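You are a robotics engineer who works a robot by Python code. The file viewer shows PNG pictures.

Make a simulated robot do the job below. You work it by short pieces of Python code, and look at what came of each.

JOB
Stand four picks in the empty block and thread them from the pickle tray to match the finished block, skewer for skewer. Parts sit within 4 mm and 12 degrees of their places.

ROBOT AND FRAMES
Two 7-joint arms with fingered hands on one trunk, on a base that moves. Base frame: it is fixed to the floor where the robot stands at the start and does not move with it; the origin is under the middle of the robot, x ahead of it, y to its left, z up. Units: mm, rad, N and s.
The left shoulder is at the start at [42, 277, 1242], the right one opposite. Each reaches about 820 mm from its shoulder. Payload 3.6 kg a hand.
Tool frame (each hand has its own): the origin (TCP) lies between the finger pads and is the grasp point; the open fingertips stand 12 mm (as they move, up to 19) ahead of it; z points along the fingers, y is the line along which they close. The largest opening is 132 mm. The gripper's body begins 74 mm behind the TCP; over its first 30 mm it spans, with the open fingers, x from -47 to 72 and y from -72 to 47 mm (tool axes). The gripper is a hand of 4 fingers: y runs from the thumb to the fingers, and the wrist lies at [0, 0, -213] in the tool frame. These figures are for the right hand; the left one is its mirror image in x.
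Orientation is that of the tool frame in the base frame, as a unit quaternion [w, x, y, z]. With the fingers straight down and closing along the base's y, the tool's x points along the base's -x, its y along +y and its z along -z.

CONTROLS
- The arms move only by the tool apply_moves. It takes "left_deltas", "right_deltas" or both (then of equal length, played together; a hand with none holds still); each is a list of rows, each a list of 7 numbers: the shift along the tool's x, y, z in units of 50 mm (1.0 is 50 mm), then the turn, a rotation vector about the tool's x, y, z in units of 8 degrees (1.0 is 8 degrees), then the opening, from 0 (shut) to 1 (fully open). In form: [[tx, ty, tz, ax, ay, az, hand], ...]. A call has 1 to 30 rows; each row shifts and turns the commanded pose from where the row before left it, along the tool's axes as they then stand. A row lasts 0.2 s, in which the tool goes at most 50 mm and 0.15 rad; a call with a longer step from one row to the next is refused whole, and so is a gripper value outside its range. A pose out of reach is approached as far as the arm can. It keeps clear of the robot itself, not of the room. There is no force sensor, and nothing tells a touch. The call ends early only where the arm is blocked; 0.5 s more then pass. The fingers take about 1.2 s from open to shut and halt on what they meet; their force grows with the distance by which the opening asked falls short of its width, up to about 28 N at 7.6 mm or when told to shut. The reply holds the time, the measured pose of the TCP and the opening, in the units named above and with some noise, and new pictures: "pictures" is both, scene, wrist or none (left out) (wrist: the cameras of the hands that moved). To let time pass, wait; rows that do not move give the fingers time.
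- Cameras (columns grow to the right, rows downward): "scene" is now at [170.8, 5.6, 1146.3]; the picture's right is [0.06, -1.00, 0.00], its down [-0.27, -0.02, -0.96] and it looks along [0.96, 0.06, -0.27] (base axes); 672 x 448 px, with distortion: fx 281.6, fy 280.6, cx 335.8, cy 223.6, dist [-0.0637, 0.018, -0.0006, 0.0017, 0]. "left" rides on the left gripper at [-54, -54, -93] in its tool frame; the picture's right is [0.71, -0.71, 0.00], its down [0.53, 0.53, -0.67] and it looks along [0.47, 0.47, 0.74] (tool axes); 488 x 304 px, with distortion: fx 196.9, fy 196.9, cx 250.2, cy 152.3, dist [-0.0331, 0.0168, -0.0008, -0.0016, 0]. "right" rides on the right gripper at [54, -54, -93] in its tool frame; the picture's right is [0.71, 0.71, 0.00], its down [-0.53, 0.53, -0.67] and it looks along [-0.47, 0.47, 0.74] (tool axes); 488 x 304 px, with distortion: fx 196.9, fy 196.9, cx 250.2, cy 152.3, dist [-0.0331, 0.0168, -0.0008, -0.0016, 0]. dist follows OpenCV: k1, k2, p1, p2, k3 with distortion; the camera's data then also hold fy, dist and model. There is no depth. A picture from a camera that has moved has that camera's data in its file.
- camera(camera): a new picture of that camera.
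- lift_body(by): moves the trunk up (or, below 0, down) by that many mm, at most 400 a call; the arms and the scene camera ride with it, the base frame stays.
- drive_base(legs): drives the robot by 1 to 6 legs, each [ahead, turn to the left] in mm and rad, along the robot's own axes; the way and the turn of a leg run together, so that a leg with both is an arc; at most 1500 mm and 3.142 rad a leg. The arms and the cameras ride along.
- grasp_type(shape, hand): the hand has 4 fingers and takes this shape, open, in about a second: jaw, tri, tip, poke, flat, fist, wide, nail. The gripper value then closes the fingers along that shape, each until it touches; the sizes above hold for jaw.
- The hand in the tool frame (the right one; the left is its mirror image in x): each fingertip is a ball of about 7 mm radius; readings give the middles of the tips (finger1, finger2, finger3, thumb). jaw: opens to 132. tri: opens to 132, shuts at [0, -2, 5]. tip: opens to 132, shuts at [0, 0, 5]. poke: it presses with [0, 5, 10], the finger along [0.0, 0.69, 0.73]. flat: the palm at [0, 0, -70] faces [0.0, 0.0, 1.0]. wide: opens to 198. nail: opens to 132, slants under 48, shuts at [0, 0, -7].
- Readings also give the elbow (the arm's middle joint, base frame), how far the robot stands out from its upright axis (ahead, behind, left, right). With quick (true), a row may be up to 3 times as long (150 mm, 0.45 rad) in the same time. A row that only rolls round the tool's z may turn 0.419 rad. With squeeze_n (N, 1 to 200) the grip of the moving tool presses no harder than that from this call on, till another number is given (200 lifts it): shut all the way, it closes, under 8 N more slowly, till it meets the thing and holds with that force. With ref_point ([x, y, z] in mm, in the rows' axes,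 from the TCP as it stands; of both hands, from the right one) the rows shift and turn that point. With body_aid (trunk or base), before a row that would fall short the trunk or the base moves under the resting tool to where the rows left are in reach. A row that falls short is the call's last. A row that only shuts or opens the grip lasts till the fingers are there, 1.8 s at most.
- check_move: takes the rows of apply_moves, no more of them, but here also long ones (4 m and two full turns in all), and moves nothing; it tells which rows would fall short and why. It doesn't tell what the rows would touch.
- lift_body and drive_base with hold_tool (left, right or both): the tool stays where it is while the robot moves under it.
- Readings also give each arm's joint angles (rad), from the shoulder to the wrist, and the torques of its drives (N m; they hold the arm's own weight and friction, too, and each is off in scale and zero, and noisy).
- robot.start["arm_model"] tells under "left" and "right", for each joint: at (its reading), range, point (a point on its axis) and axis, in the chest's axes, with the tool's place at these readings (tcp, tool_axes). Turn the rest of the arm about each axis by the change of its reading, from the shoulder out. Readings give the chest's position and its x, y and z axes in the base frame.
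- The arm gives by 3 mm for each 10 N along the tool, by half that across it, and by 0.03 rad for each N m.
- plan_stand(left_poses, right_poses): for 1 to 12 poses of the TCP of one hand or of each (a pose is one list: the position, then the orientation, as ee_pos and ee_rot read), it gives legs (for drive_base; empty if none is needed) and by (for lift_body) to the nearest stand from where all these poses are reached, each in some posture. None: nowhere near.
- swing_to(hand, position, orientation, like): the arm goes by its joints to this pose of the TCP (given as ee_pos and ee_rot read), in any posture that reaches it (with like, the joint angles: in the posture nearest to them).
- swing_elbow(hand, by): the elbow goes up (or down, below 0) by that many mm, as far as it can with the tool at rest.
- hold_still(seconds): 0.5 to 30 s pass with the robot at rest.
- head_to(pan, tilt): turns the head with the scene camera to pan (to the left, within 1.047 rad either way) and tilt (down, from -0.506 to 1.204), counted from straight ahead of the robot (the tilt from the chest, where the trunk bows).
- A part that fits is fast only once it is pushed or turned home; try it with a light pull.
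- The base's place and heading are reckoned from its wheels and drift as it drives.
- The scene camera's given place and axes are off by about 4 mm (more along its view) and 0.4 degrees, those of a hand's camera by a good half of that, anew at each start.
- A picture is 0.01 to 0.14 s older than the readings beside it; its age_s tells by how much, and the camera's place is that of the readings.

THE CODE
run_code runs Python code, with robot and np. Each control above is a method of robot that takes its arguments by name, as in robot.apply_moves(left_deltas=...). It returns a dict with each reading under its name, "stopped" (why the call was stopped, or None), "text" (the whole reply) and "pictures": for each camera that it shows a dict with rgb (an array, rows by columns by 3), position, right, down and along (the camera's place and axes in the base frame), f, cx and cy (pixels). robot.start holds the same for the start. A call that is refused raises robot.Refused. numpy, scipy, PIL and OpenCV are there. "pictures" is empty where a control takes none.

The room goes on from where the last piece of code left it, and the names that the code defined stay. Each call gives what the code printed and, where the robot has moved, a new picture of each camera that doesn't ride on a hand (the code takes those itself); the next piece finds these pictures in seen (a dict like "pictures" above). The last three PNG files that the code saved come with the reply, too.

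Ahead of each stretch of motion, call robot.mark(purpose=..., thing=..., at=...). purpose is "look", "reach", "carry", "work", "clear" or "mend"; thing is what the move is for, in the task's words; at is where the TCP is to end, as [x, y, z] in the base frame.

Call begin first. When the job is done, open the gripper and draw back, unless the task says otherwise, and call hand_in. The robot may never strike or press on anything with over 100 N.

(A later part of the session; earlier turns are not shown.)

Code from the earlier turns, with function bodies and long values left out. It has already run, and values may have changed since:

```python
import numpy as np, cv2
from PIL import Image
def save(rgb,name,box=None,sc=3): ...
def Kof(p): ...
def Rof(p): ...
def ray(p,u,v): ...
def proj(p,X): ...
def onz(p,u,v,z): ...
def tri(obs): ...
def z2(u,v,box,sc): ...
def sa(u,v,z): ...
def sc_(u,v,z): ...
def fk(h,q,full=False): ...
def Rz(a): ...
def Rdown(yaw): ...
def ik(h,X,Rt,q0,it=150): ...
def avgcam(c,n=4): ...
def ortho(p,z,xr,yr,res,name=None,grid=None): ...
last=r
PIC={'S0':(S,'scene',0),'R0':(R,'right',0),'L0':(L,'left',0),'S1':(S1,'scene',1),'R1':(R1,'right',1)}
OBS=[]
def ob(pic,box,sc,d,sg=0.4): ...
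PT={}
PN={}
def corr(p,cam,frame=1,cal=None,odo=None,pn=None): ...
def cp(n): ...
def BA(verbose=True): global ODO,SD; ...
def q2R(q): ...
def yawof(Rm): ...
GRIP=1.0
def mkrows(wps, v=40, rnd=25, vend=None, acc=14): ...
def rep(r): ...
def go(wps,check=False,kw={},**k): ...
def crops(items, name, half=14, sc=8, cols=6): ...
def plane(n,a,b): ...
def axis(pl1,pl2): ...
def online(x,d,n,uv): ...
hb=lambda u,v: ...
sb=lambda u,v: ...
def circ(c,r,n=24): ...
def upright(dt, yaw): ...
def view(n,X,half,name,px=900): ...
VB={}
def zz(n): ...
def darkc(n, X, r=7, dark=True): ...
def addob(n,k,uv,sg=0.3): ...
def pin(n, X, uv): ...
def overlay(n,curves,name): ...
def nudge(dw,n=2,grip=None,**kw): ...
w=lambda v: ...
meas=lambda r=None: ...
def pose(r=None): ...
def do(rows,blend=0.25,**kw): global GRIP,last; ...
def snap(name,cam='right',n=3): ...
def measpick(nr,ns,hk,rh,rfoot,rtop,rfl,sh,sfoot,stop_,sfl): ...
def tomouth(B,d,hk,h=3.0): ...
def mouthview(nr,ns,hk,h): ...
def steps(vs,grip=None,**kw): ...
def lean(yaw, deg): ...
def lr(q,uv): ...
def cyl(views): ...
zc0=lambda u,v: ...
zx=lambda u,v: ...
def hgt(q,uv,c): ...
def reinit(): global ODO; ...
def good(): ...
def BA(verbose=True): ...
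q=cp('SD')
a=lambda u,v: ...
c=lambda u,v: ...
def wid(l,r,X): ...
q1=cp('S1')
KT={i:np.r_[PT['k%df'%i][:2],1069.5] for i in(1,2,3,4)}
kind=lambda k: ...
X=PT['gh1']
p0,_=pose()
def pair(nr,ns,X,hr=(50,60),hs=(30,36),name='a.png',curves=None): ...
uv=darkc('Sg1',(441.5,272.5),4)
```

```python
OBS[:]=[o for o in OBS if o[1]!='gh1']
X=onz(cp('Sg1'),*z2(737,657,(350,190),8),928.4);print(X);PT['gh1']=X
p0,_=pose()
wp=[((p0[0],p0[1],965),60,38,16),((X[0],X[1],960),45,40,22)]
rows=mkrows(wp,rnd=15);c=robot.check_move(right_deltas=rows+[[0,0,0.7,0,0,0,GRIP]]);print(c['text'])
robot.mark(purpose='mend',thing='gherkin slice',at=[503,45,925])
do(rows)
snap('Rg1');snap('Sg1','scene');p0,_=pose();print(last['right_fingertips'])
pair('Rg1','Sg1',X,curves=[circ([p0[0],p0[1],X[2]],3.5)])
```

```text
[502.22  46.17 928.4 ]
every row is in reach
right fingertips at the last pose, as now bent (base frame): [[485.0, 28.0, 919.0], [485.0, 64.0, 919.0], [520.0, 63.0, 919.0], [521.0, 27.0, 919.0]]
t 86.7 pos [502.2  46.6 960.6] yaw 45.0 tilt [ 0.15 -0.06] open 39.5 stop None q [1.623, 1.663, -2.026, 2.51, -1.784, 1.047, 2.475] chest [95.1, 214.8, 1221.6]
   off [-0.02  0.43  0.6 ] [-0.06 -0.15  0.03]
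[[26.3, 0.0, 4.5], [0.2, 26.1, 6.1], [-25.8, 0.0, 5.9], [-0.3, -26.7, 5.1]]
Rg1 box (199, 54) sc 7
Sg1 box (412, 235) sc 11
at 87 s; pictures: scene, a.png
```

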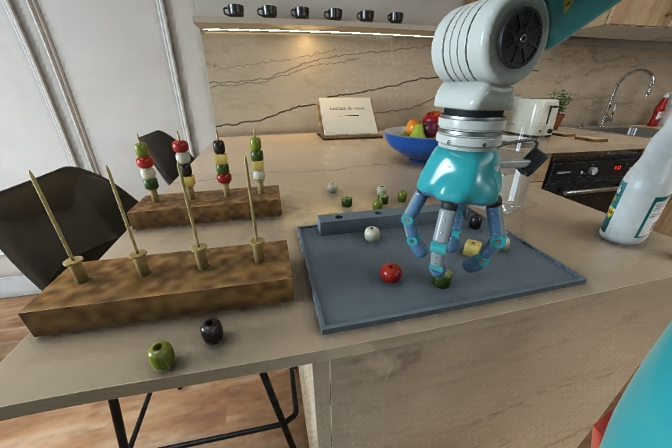

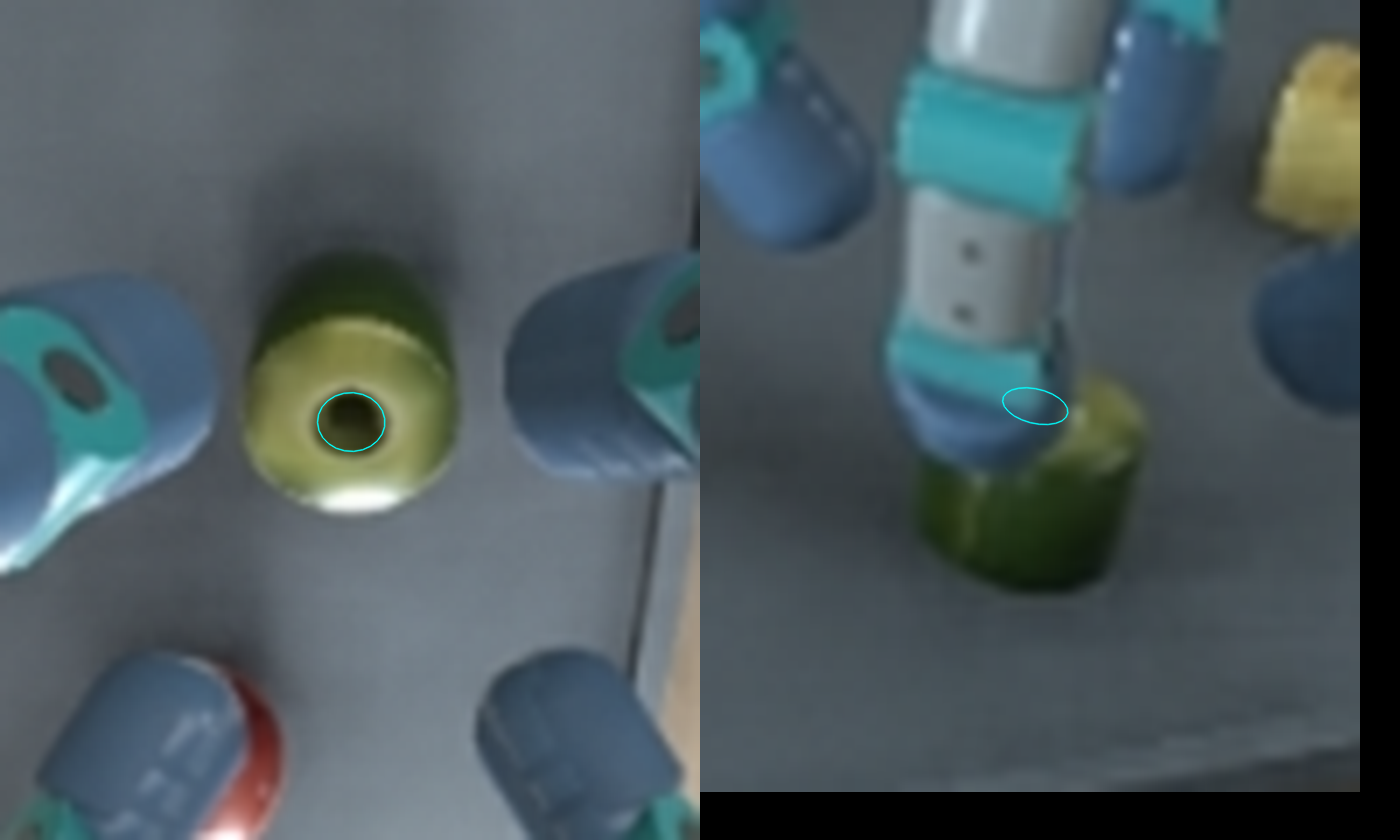

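```python
def imright(Rm): v=Rm@np.array([.707,.707,0]);v[2]=0;return v/np.linalg.norm(v)
def seek(n,X,r=9,uv=None):
    # piece top centre as seen in hand picture n -> shift of the hand that puts the fingers' middle on it
    uv=darkc(n,X,r) if uv is None else uv
    Y=onz(cp(n),*uv,X[2]);pm,Rm=PIC[n][0]['tcp']
    return Y,(Y-pm-0.6*imright(Rm))*[1,1,0]
Y,dl=seek('Rg1',X);print(Y,dl)
p0,_=pose();pm=meas()[0]
go([(p0+dl+[0,0,-12],None,36),(p0+dl+[0,0,925.3-(p0[2]+pm[2])/2],None,34)],v=10,acc=5)
snap('Rg2');pair('Rg2','Rg2',Y,hs=(50,60),name='b.png',curves=[circ([*meas()[0][:2],Y[2]],3.5)])
do([[0,0,0,0,0,0,0.0]],squeeze_n=8);print(last['right_fingertips'])
snap('Rg3');snap('Sg3','scene');pair('Rg3','Sg3',Y,curves=[circ([*meas()[0][:2],Y[2]],3.5)])
```

```text
[502.25  46.44 928.4 ] [ 0.65 -0.16 -0.  ]
t 88.1 pos [503.2  47.4 925.9] yaw 45.0 tilt [ 0.26 -0.02] open 34.1 stop None q [1.522, 1.592, -2.044, 2.466, -1.902, 0.979, 2.534] chest [96.1, 214.0, 1223.9]
   off [0.33 1.28 0.83] [-0.   -0.22  0.02]
Rg2 box (199, 84) sc 7
Rg2 box (199, 84) sc 7
t 88.8 pos [503.6  47.4 926.4] yaw 45.0 tilt [0.32 0.13] open 19.5 stop None q [1.522, 1.593, -2.044, 2.466, -1.901, 0.979, 2.532] chest [96.2, 214.0, 1223.9]
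   off [0.65 0.96 1.12] [ 0.15 -0.23  0.02]
[[17.2, 0.3, 5.1], [0.1, 18.0, 5.4], [-15.9, -0.7, 4.7], [0.1, -16.0, 5.0]]
Rg3 box (200, 83) sc 7
Sg3 box (412, 236) sc 11
at 89 s; pictures: scene, b.png, a.png
```

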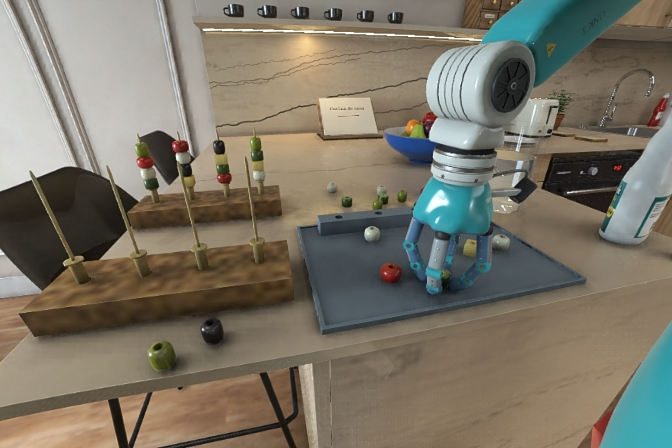

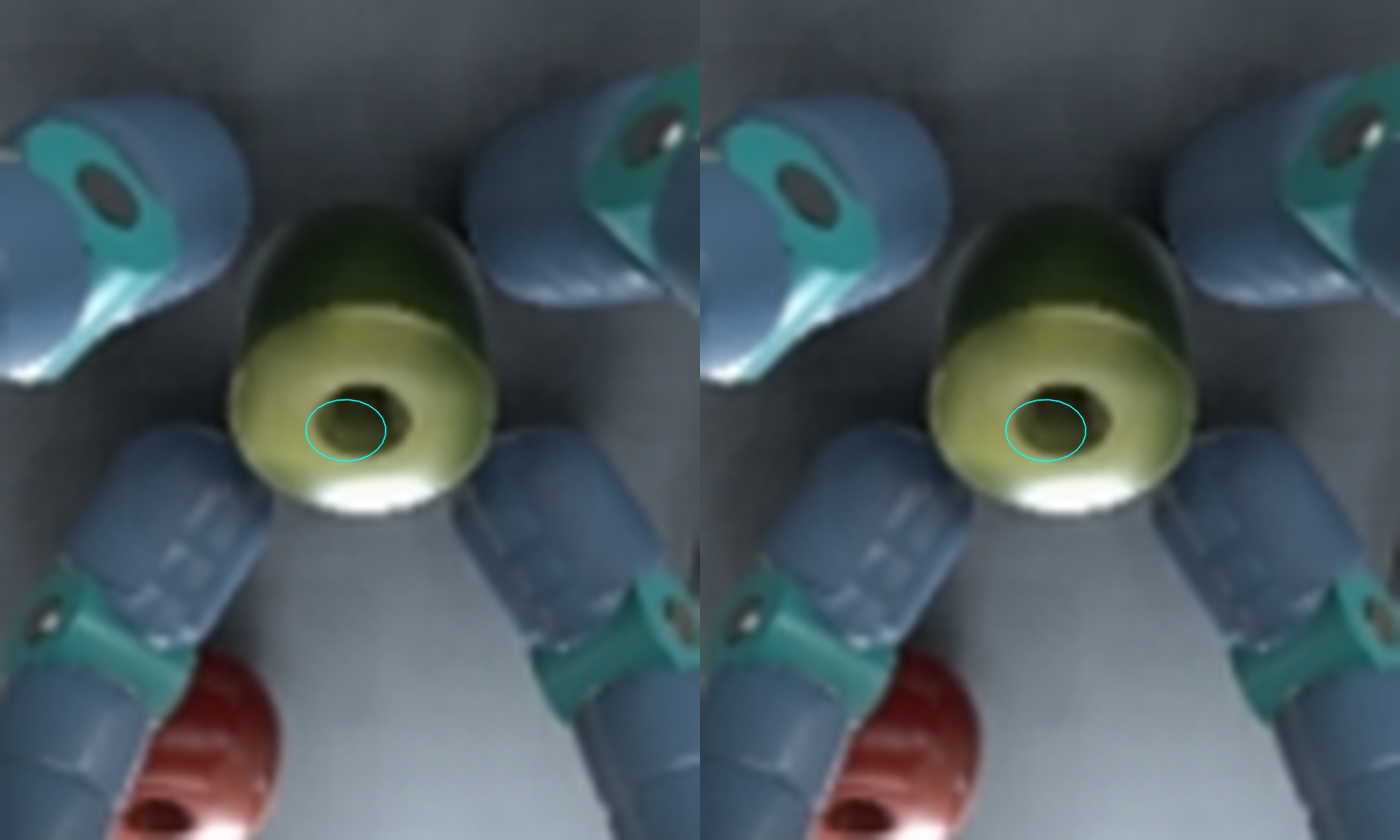

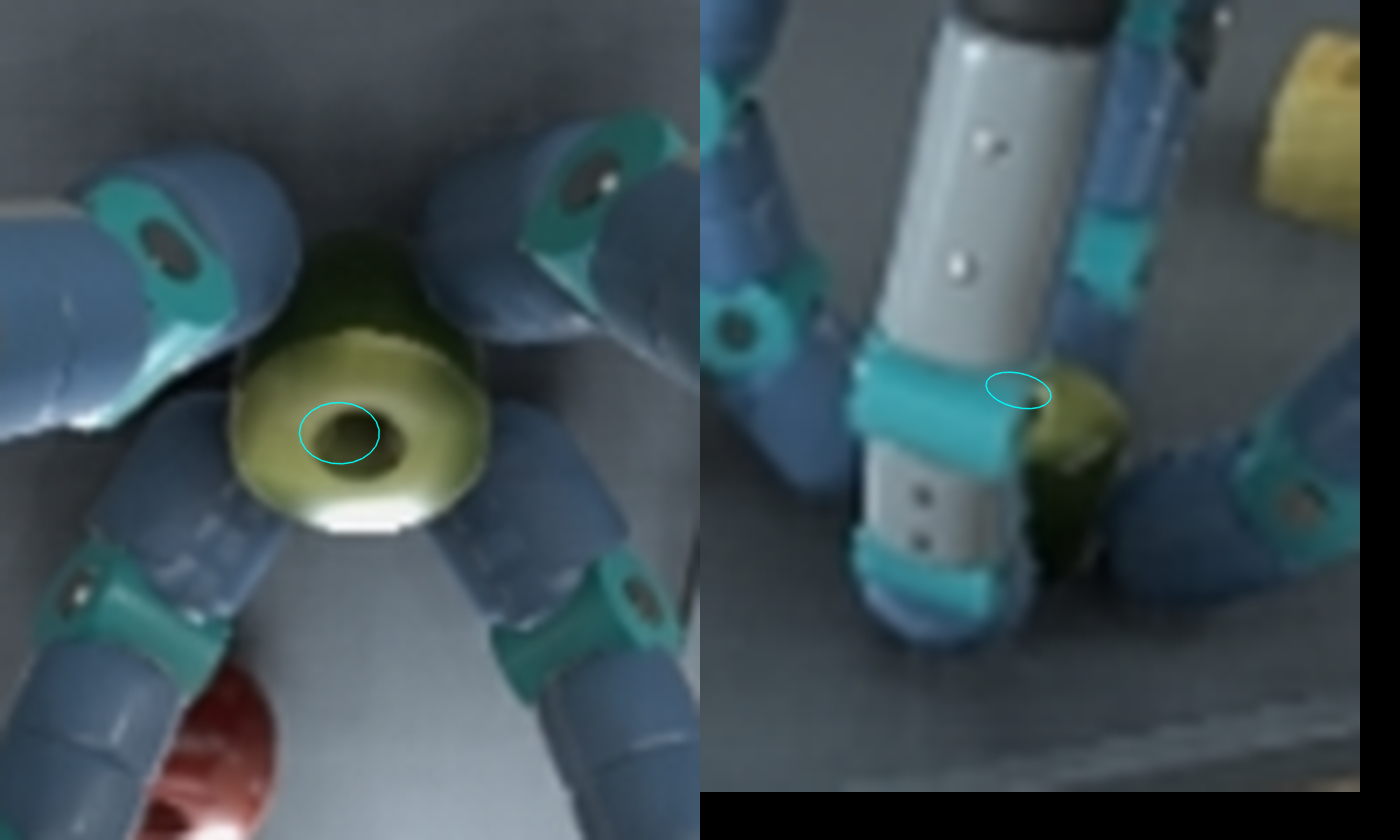

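```python
YAW={1:80,2:72,3:62,4:52}
def carry(i,pre,yaw=None,R=None,z=1108,name='a',off=(0,0)):
    Rg=R if R is not None else Rdown(YAW[i] if yaw is None else yaw);X=KT[i]
    tg=np.r_[X[:2]-(Rg@np.array([0.4,0.9,5]))[:2]+off,z]
    wp=list(pre)+[(tg+[0,0,4] ,Rg,None,36),(tg,Rg,None,10)]
    rows=mkrows(wp,rnd=30)
    c=robot.check_move(right_deltas=rows[:30])
    if 'every row is in reach' not in c['text']: print(c['text']);return False
    do(rows);snap('R'+name);snap('S'+name,'scene',4);print(last['right_fingertips']);return True
p0,_=pose()
robot.mark(purpose='carry',thing='gherkin slice',at=[553,462,1005])
carry(1,[(p0+[1,2,25],45,None,12),((538,125,1040),52,None,30),((548,195,1120),60,None,36)],name='t1')
def tview(name,i,f='a.png'):
    X=meas()[0]+[0,0,-22];ims=[]
    for n,h in(('R'+name,(35,48)),('S'+name,(35,48))):
        view(n,X,h,f,960);ims.append(np.array(Image.open(f)))
    Image.fromarray(np.hstack(ims)).save(f)
tview('t1',1)
```

```text
t 93.0 pos [ 556.4  460.4 1107.1] yaw 79.9 tilt [0.01 0.16] open 18.1 stop None q [1.894, 0.41, -1.625, 1.068, -1.121, 1.452, 1.696] chest [96.6, 213.4, 1223.3]
   off [ 2.57 -1.55 -0.9 ] [ 0.16 -0.01 -0.14]
[[14.4, 0.1, 5.7], [0.2, 14.5, 5.0], [-14.0, -0.2, 5.4], [0.0, -14.6, 4.3]]
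Rt1 box (217, 75) sc 10
St1 box (-9, 105) sc 10
at 93 s; pictures: scene, a.png
```

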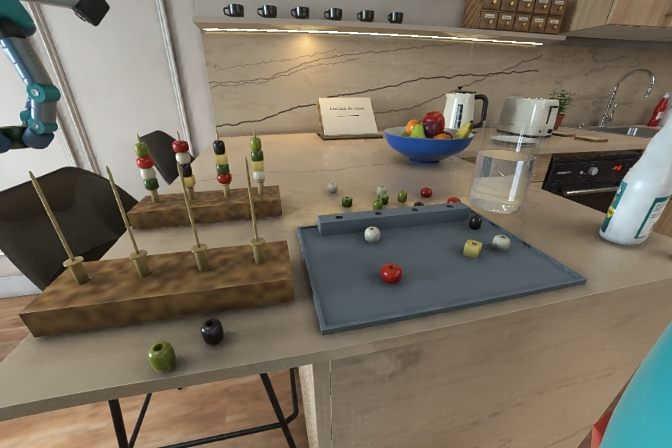

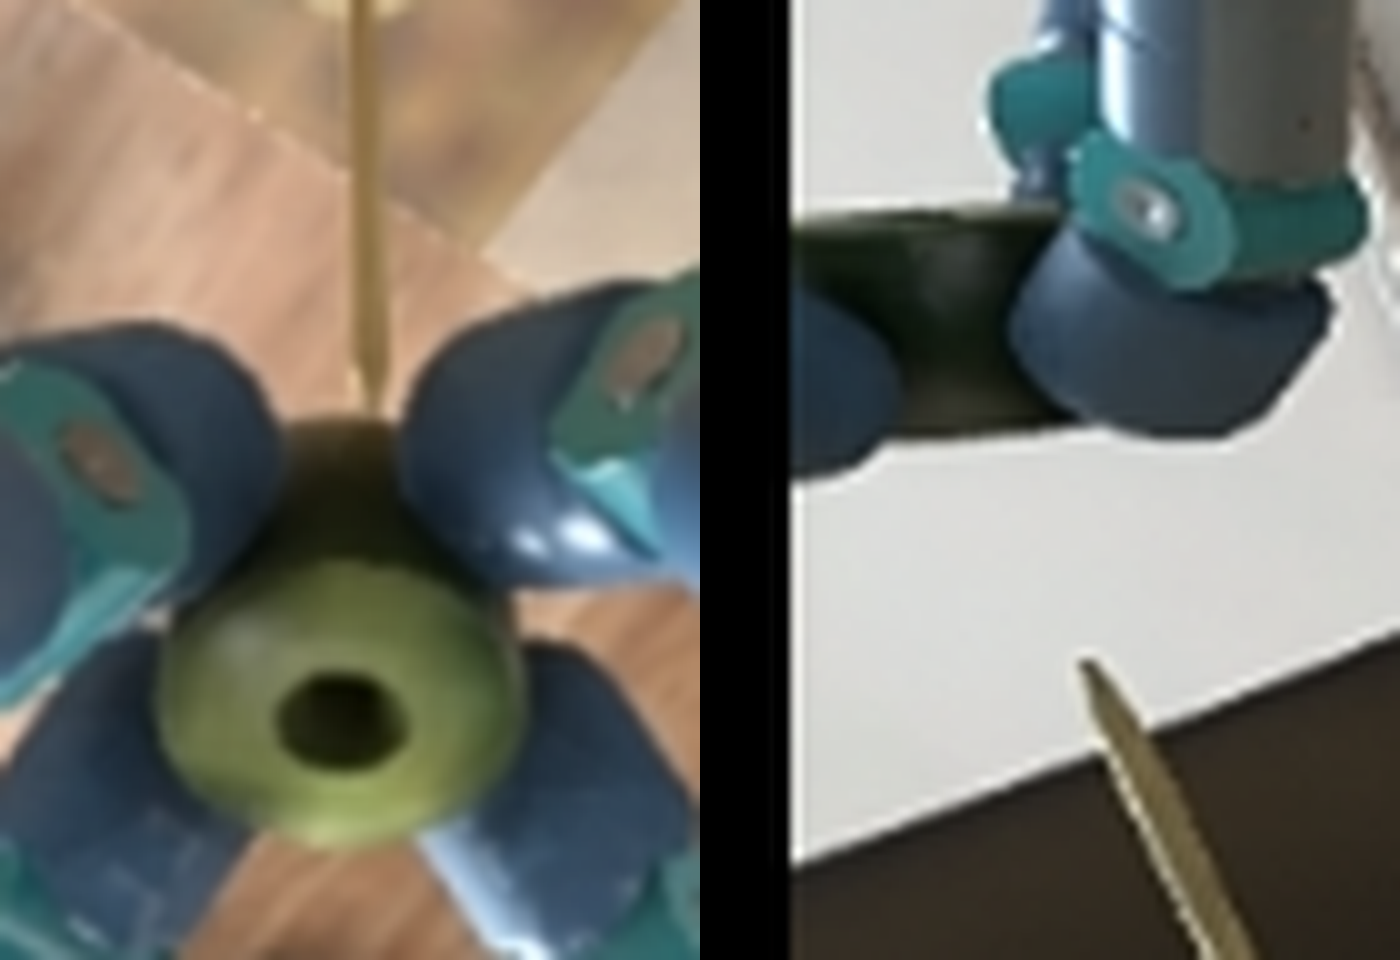

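```python
def azi(n,uv):
    o,d=ray(cp(n),*uv);h=d[:2]/np.linalg.norm(d[:2]);nn=np.array([-h[1],h[0]]);return nn,nn@o[:2],o,d
def xy2(nr,ur,ns,us):
    a=azi(nr,ur);b=azi(ns,us);xy=np.linalg.solve([a[0],b[0]],[a[1],b[1]])
    zs=[o[2]+d[2]*((xy-o[:2])@d[:2])/(d[:2]@d[:2]) for _,_,o,d in(a,b)]
    return xy,np.array(zs)
def rel(name,hole,tipr,pcs,tips):
    a=zz('R'+name);b=lambda u,v:z2(u-700,v,*VB['S'+name])
    H,zh=xy2('R'+name,a(*hole),'S'+name,b(*pcs));Tt,zt=xy2('R'+name,a(*tipr),'S'+name,b(*tips))
    pm,Rm=PIC['R'+name][0]['tcp']
    print('piece',H,'z(hand top, scene mid)',zh,'tip',Tt,zt,'piece-tcp(tool)',Rm.T@(np.r_[H,zh[0]]-pm),'shift',Tt-H)
    return np.r_[Tt-H,0]
dl=rel('t1',(342,722),(375,412),(955,345),(1087,660))
```

```text
piece [556.07 462.25] z(hand top, scene mid) [1108.38 1097.71] tip [553.28 461.94] [1070.66 1069.53] piece-tcp(tool) [-1.76  0.65 -1.27] shift [-2.79 -0.31]
at 93 s; pictures: none, as the robot has not moved
```

```python
p0,_=pose();pm=meas()[0]
go([(p0+dl+[0,0,-9],None,None),(p0+dl+[0,0,-18],None,None)],v=8,acc=4)
snap('Rt2');snap('St2','scene',4);tview('t2',1)
```

```text
t 93.9 pos [ 551.8  461.  1089.9] yaw 79.7 tilt [0.01 0.16] open 18.1 stop None q [1.873, 0.407, -1.635, 1.101, -1.136, 1.415, 1.723] chest [96.7, 213.3, 1223.3]
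   off [ 0.11 -0.26  0.12] [ 0.12 -0.01 -0.27]
Rt2 box (216, 77) sc 10
St2 box (-5, 125) sc 10
at 94 s; pictures: scene, a.png
```

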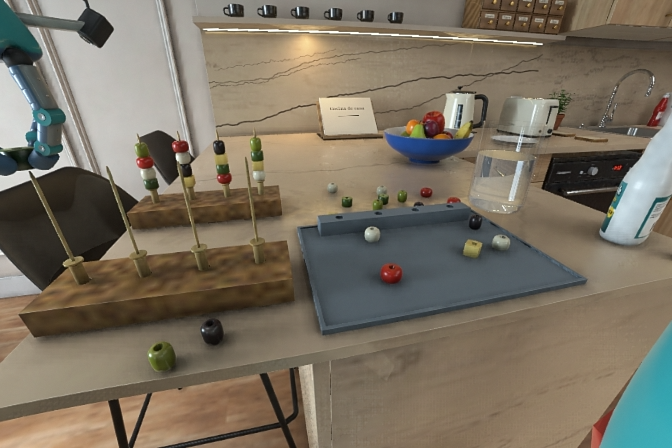

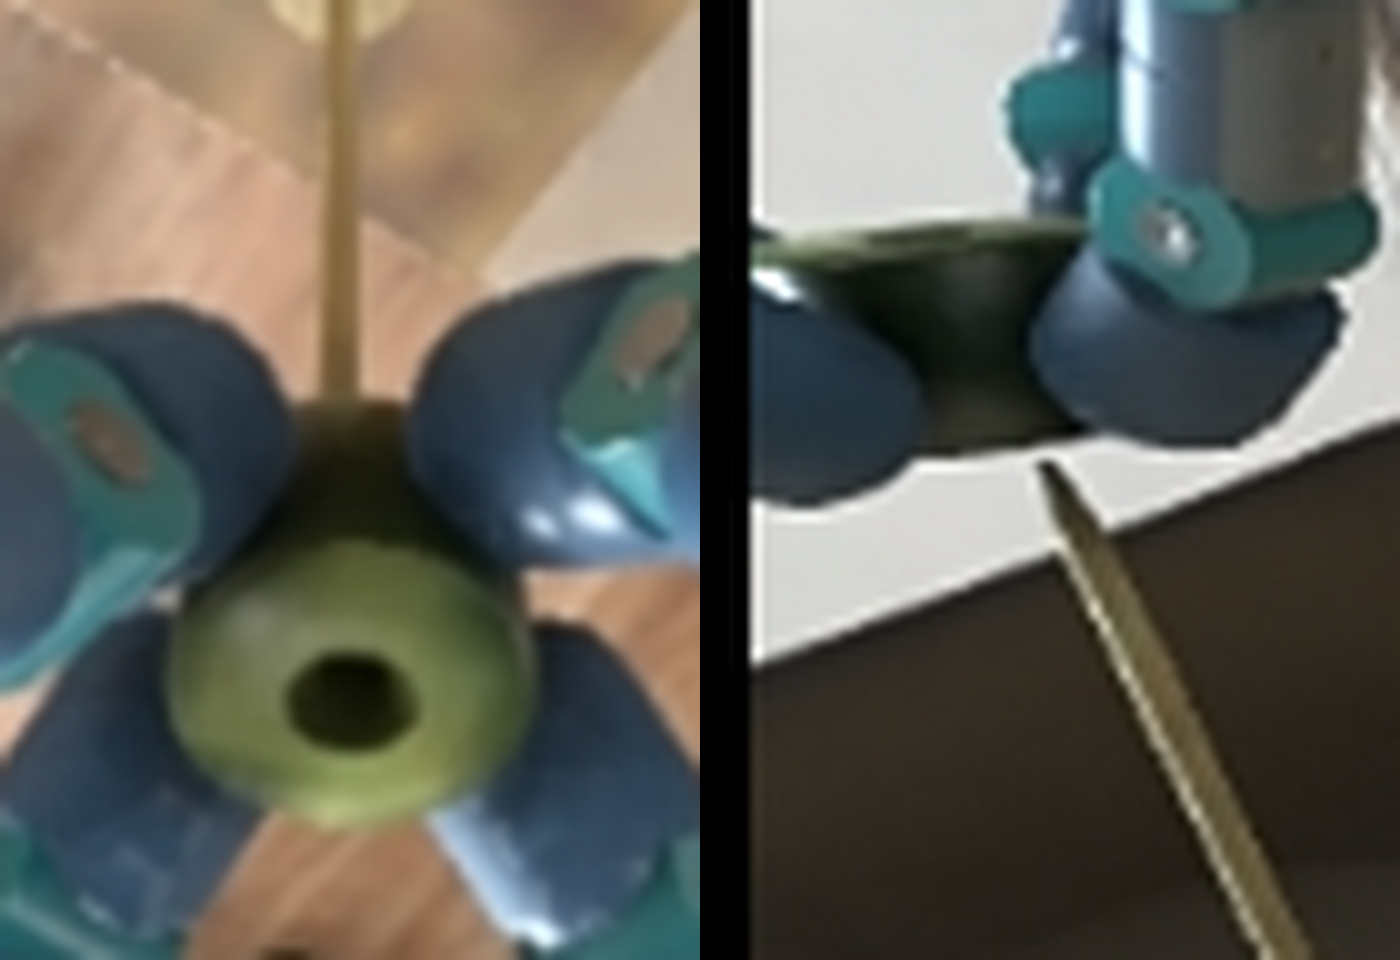

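```python
p0,Rm=pose();dl=-0.6*imright(Rm)
go([(p0+dl+[0,0,-4],None,None,5),(p0+dl+[0,0,-30],None,None,7)],acc=4,rnd=2)
snap('Rt3');snap('St3','scene',4);tview('t3',1)
```

```text
t 95.3 pos [ 553.1  461.8 1059.3] yaw 79.9 tilt [0.1  0.23] open 18.1 stop None q [1.831, 0.393, -1.658, 1.119, -1.164, 1.365, 1.735] chest [96.6, 213.4, 1223.3]
   off [ 0.89  0.27 -0.51] [ 0.16 -0.1  -0.04]
Rt3 box (213, 77) sc 10
St3 box (10, 155) sc 10
at 95 s; pictures: scene, a.png
```

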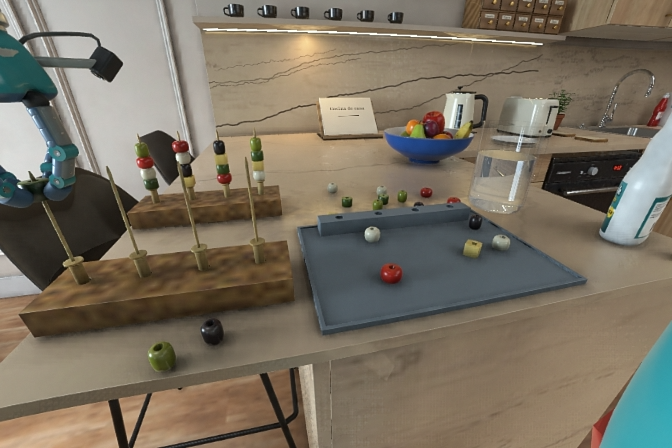

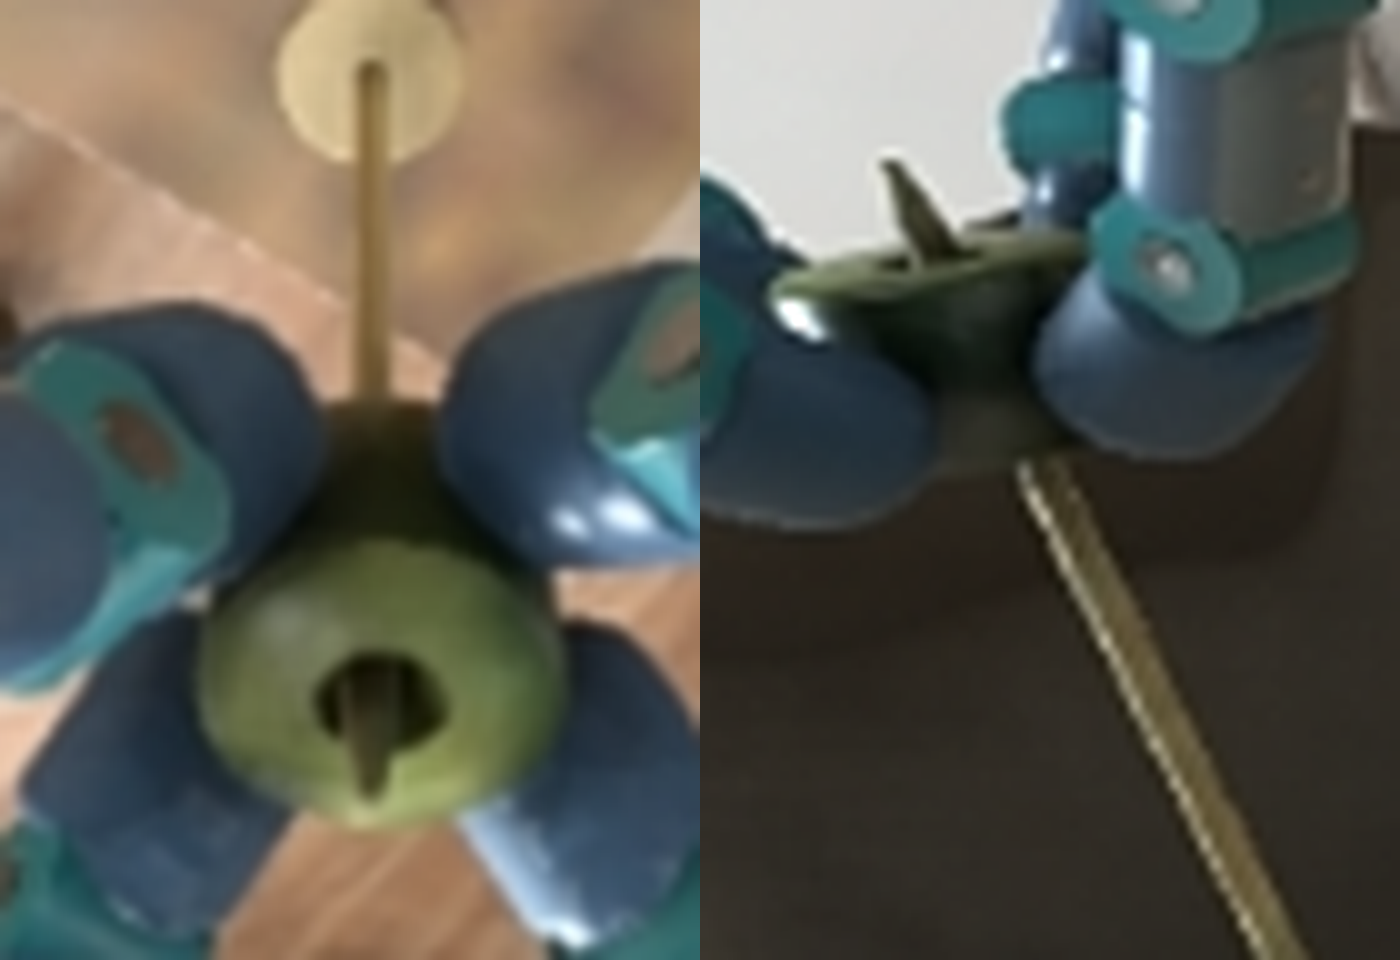

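```python
p0,Rm=pose()
go([([*(p0[:2]-0.4*imright(Rm)[:2]),1005.5],None,None)],v=13,acc=6)
robot.mark(purpose='clear',thing='gherkin slice',at=[553,462,1108])
do([[0,0,0,0,0,0,32/132]])
snap('Rt4');snap('St4','scene',4)
def fview(name,i,f='a.png'):
    X=np.r_[KT[i][:2],1015];ims=[]
    for n,h in(('R'+name,(58,80)),('S'+name,(58,80))):
        view(n,X,h,f,960);ims.append(np.array(Image.open(f)))
    Image.fromarray(np.hstack(ims)).save(f)
fview('t4',1)
```

```text
t 97.0 pos [ 551.4  460.9 1004.1] yaw 79.9 tilt [0.01 0.16] open 18.1 stop None q [1.747, 0.358, -1.698, 1.119, -1.216, 1.279, 1.749] chest [96.6, 213.4, 1223.3]
   off [-1.36 -0.93 -1.4 ] [ 0.05  0.02 -0.03]
t 98.2 pos [ 551.5  460.8 1004.5] yaw 79.9 tilt [0.01 0.16] open 32.4 stop None q [1.749, 0.36, -1.698, 1.121, -1.216, 1.279, 1.749] chest [96.6, 213.3, 1223.3]
   off [-0.92 -0.8  -0.65] [ 0.04  0.01 -0.02]
Rt4 box (192, 77) sc 6
St4 box (-3, 143) sc 6
at 98 s; pictures: scene, a.png
```

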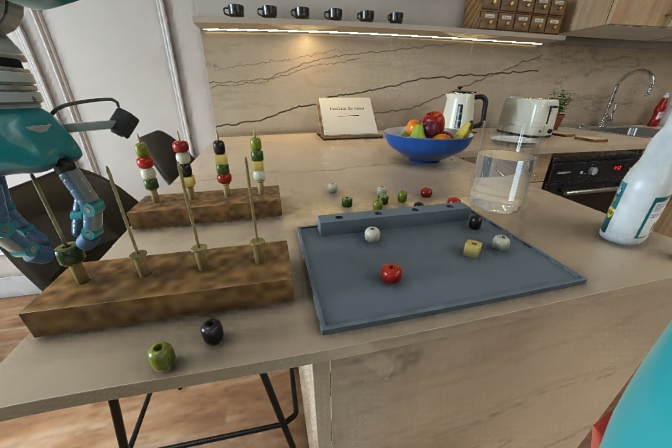

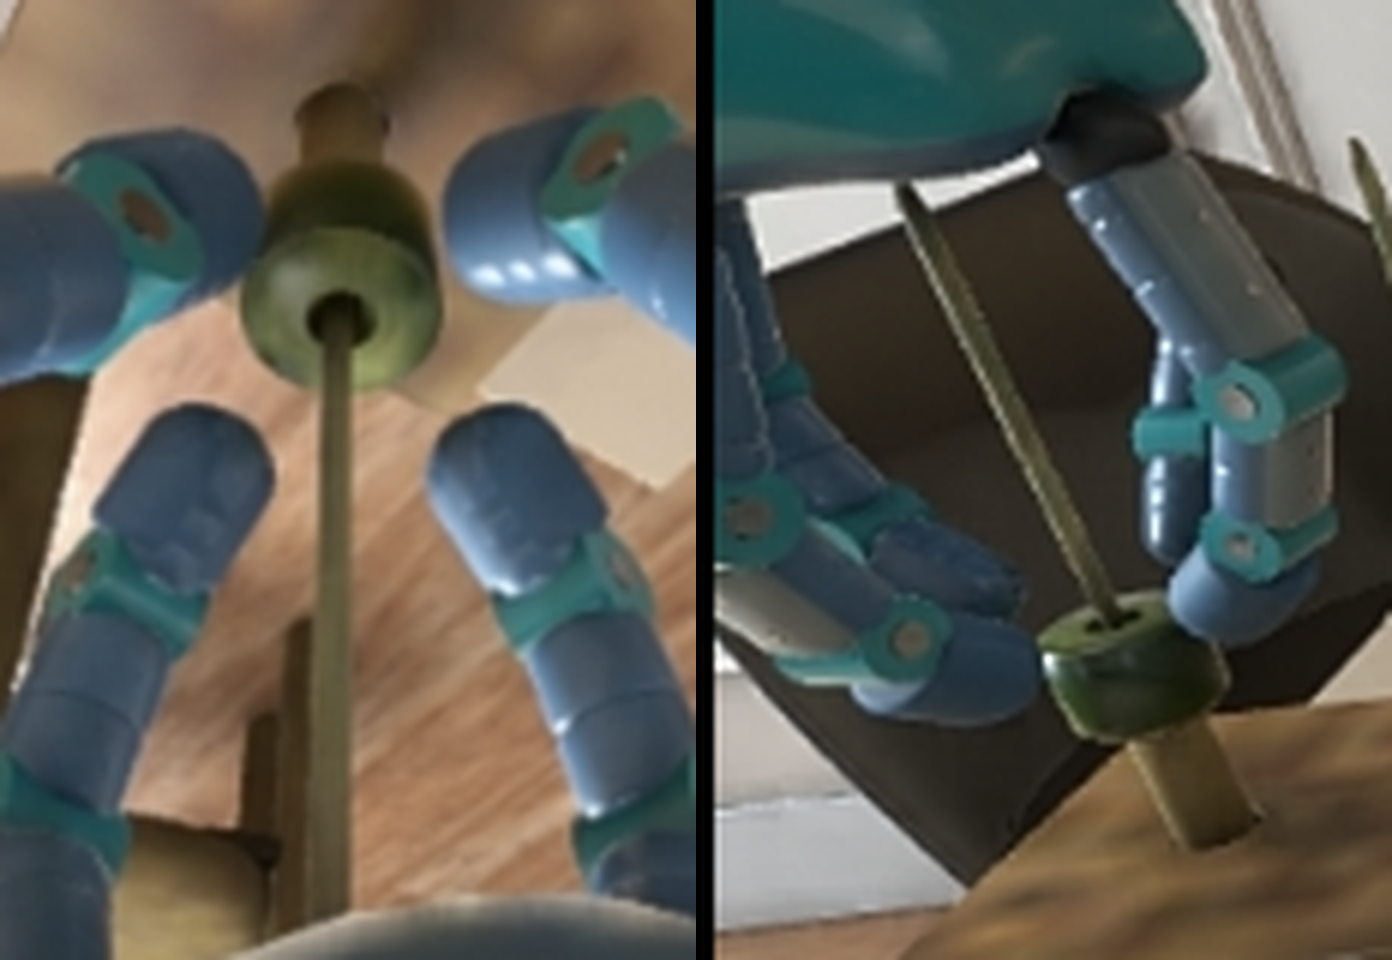

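```python
def top(n,X,half=30,res=0.15,grid=None):
    return ortho(cp(n),X[2],(X[0]-half,X[0]+half),(X[1]-half,X[1]+half),res,None,grid)
PT['ch3']=np.array([476.2,-351.1,925.])
ims=[top('Rs',PT['ch1']),top('Ry',PT['ch1']),top('Rb',PT['ch2']+[0,0,2]),top('S0',PT['ch3'])]
Image.fromarray(np.hstack(ims)).save('a.png')
```

```text
at 98 s; pictures: a.png
```

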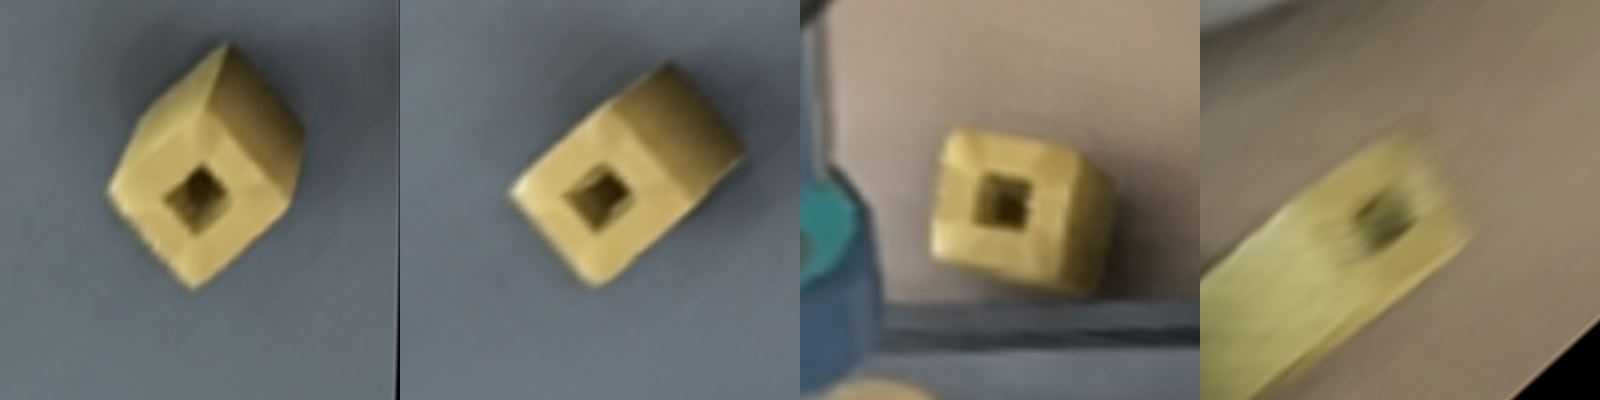

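```python
def reach(k,yaw,op,mid=(),name='g1',h=32,R=None,up=1113):
    X=PT[k];p0,Rm=pose();Rg=Rdown(yaw) if R is None else R
    tg=np.r_[X[:2]-0.6*imright(Rg)[:2],X[2]+h]
    wp=[((p0[0],p0[1],up-25),None,None,24),((p0[0],p0[1],up),None,None,16)]
    wp+=list(mid)+[(tg+[0,0,25],Rg,op,38),(tg,Rg,op,16)]
    rows=mkrows(wp,rnd=24)
    if len(rows)<=30:
        c=robot.check_move(right_deltas=rows)
        if 'every row is in reach' not in c['text']: print(c['text']);return False
    do(rows);snap('R'+name);snap('S'+name,'scene');print(len(rows),last['right_fingertips'])
    pair('R'+name,'S'+name,X,curves=[circ([*meas()[0][:2],X[2]],3.7)]);return True
robot.mark(purpose='reach',thing='cheese cube',at=[556,-37,925])
reach('ch1',41.6,38,[((560,195,1110),55,38,40)])
Y,dl=seek('Rg1',PT['ch1']);print(Y,dl)
Image.fromarray(top('Rg1',Y,20,0.08)).save('b.png')
```

```text
t 103.3 pos [557.4 -36.8 962.1] yaw 41.5 tilt [-0.32 -0.12] open 38.1 stop None q [1.567, 1.92, -2.023, 2.321, -1.646, 1.044, 2.046] chest [95.8, 214.4, 1222.2]
   off [0.65 0.36 1.37] [-0.12  0.32 -0.13]
23 [[25.7, 0.1, 5.4], [0.2, 25.3, 4.2], [-24.8, -0.2, 5.2], [0.2, -24.8, 4.6]]
Rg1 box (200, 55) sc 7
Sg1 box (443, 206) sc 11
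[556.31 -38.12 928.73] [-0.49 -1.35 -0.  ]
at 103 s; pictures: scene, a.png, b.png
```

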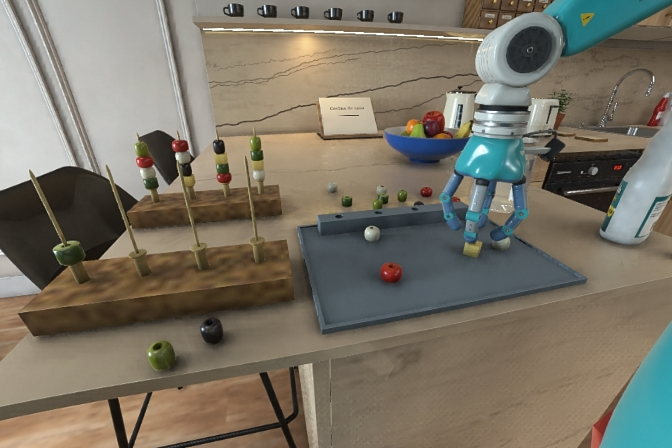

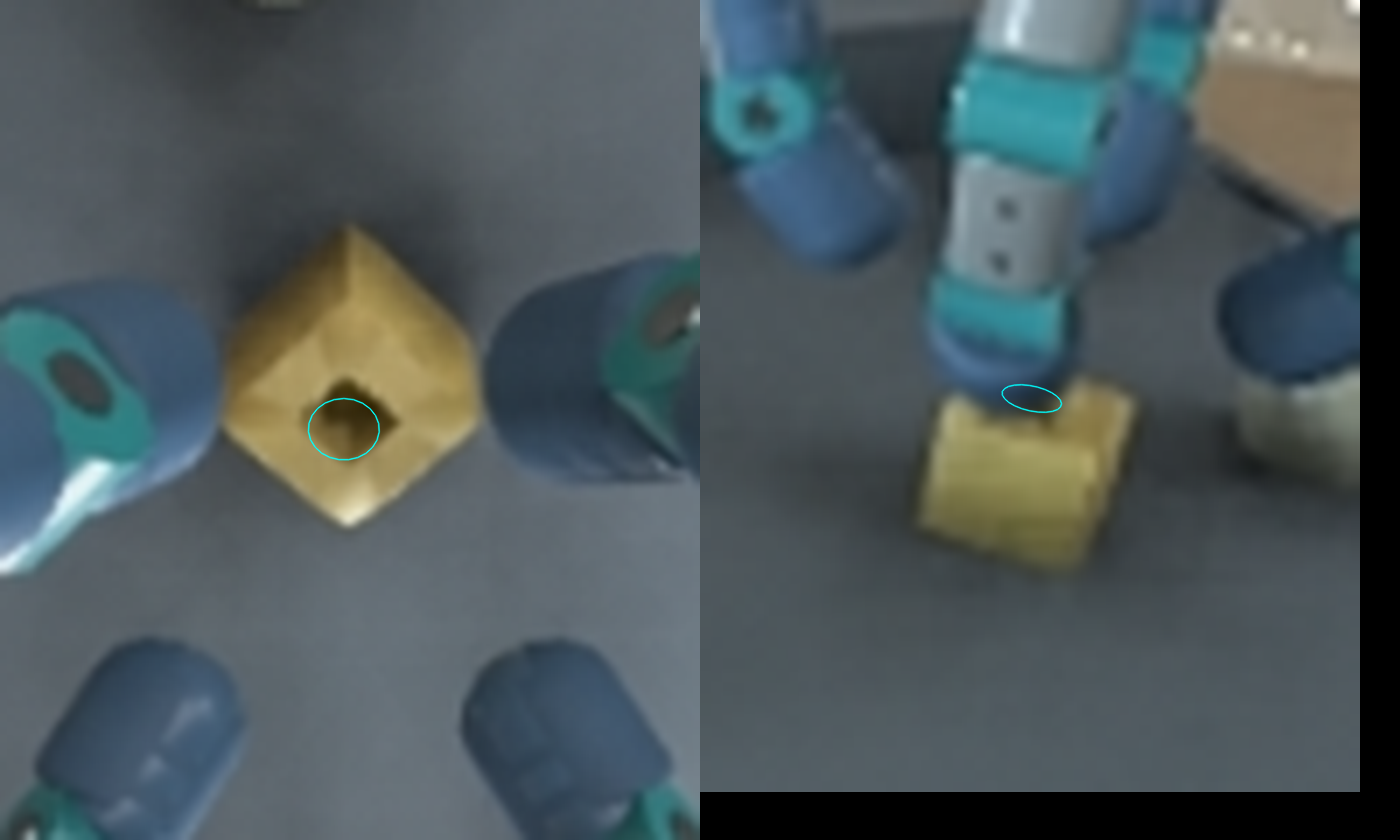

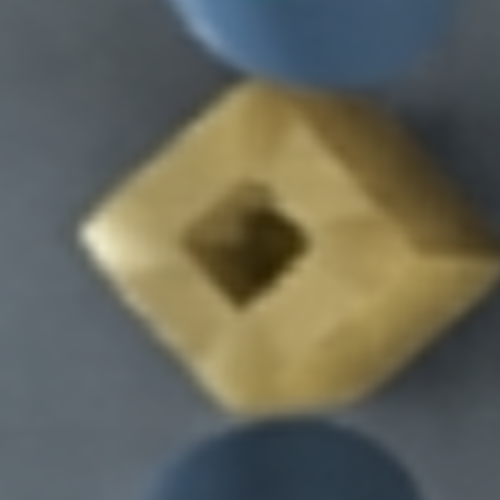

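```python
def grab(Y,dl,z,op,sq=8,name='g3'):
    p0,_=pose();pm=meas()[0]
    t=p0+np.array(dl)+0.5*(pm-p0)*[1,1,0];t[2]=z
    rows=mkrows([([t[0],t[1],p0[2]-12],None,op+2),(t,None,op)],v=10,acc=5)
    do(rows);snap('Rg2',n=1)
    do([[0,0,0,0,0,0,0.0]],squeeze_n=sq);print(last['right_fingertips'])
    snap('R'+name);pair('Rg2','R'+name,Y,hs=(50,60),curves=[circ([*meas()[0][:2],Y[2]],3.7)])
grab(Y,dl+[0.5,0.3,0],925.3,33)
```

```text
t 104.7 pos [556.1 -37.  928.1] yaw 41.3 tilt [-0.07 -0.15] open 32.6 stop None q [1.484, 1.854, -2.061, 2.288, -1.731, 0.934, 2.091] chest [95.3, 214.6, 1222.3]
   off [-1.06  0.99  2.8 ] [-0.12 -0.01 -0.24]
t 105.4 pos [557.8 -38.  927.6] yaw 41.3 tilt [-0.07 -0.15] open 20.0 stop None q [1.484, 1.854, -2.061, 2.286, -1.731, 0.935, 2.091] chest [95.4, 214.6, 1222.2]
   off [ 0.9  -0.26  1.6 ] [-0.09 -0.01 -0.18]
[[16.8, -0.1, 5.0], [-0.2, 17.6, 4.3], [-16.8, 0.3, 5.0], [0.5, -14.7, 4.8]]
Rg2 box (199, 84) sc 7
Rg3 box (200, 85) sc 7
at 105 s; pictures: scene, a.png
```

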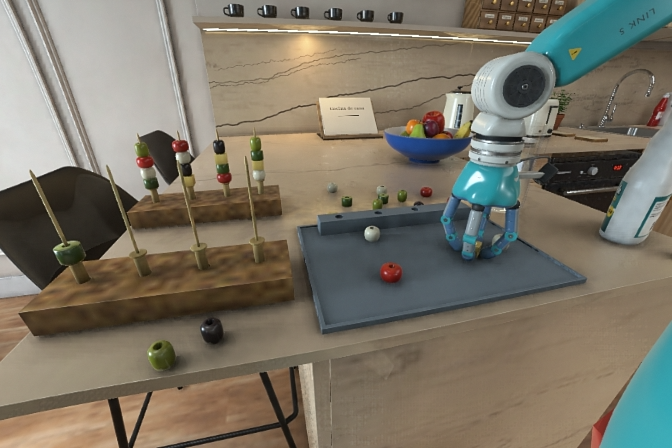

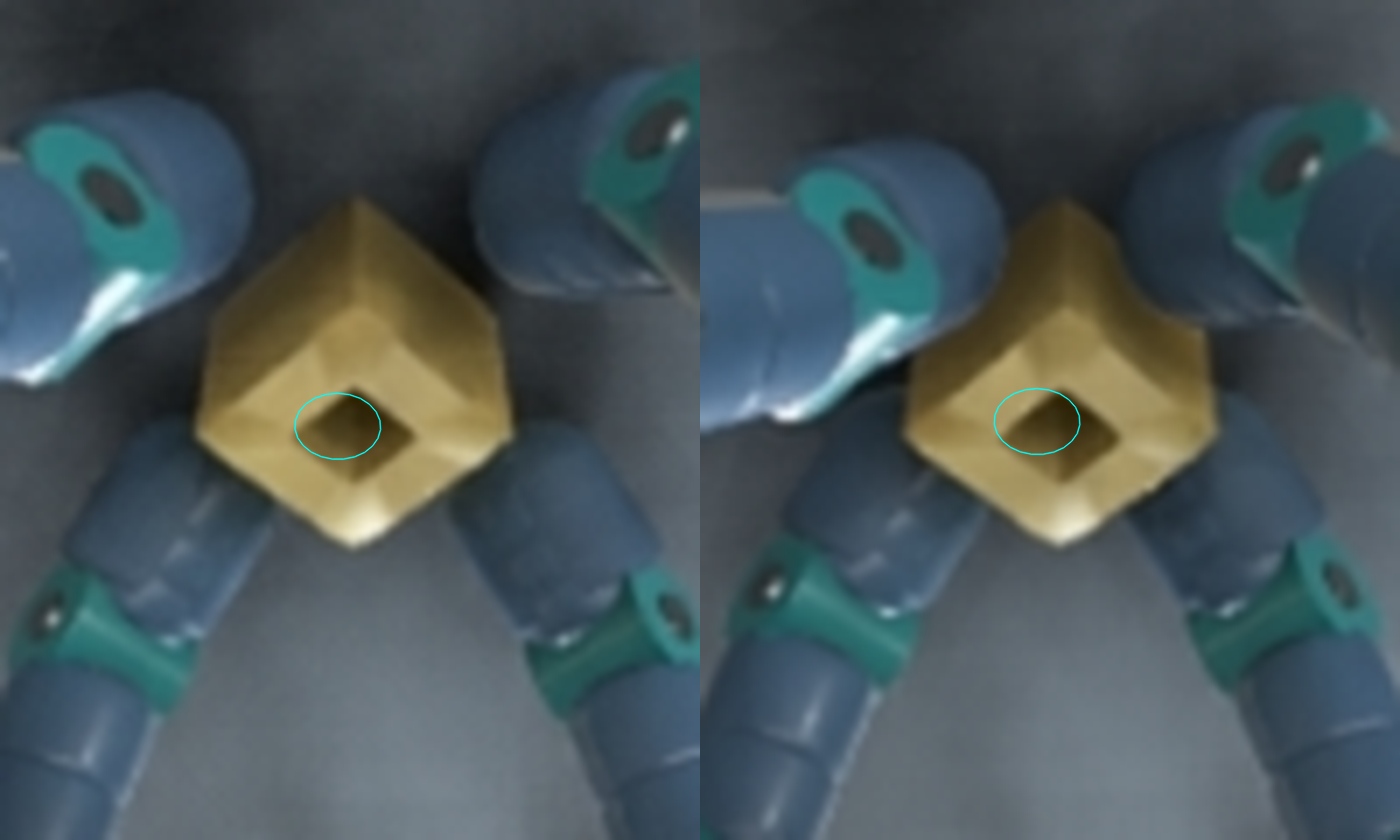

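```python
p0,_=pose()
robot.mark(purpose='carry',thing='cheese cube',at=[554,395,1005])
carry(2,[(p0+[0,0,35],None,None,12),((560,70,1050),55,None,34),((556,195,1120),70,None,36)],yaw=90.8,name='t1')
tview('t1',2)
```

```text
t 109.8 pos [ 555.1  397.7 1106.9] yaw 90.8 tilt [-0.    0.16] open 16.0 stop None q [1.902, 0.641, -1.642, 1.422, -1.136, 1.386, 1.606] chest [96.2, 214.6, 1222.6]
   off [ 0.43  1.87 -1.1 ] [0.16 0.   0.01]
[[14.9, 0.0, 4.3], [0.0, 14.9, 5.6], [-15.0, 0.2, 4.3], [0.5, -13.2, 5.6]]
Rt1 box (214, 76) sc 10
St1 box (63, 101) sc 10
at 110 s; pictures: scene, a.png
```

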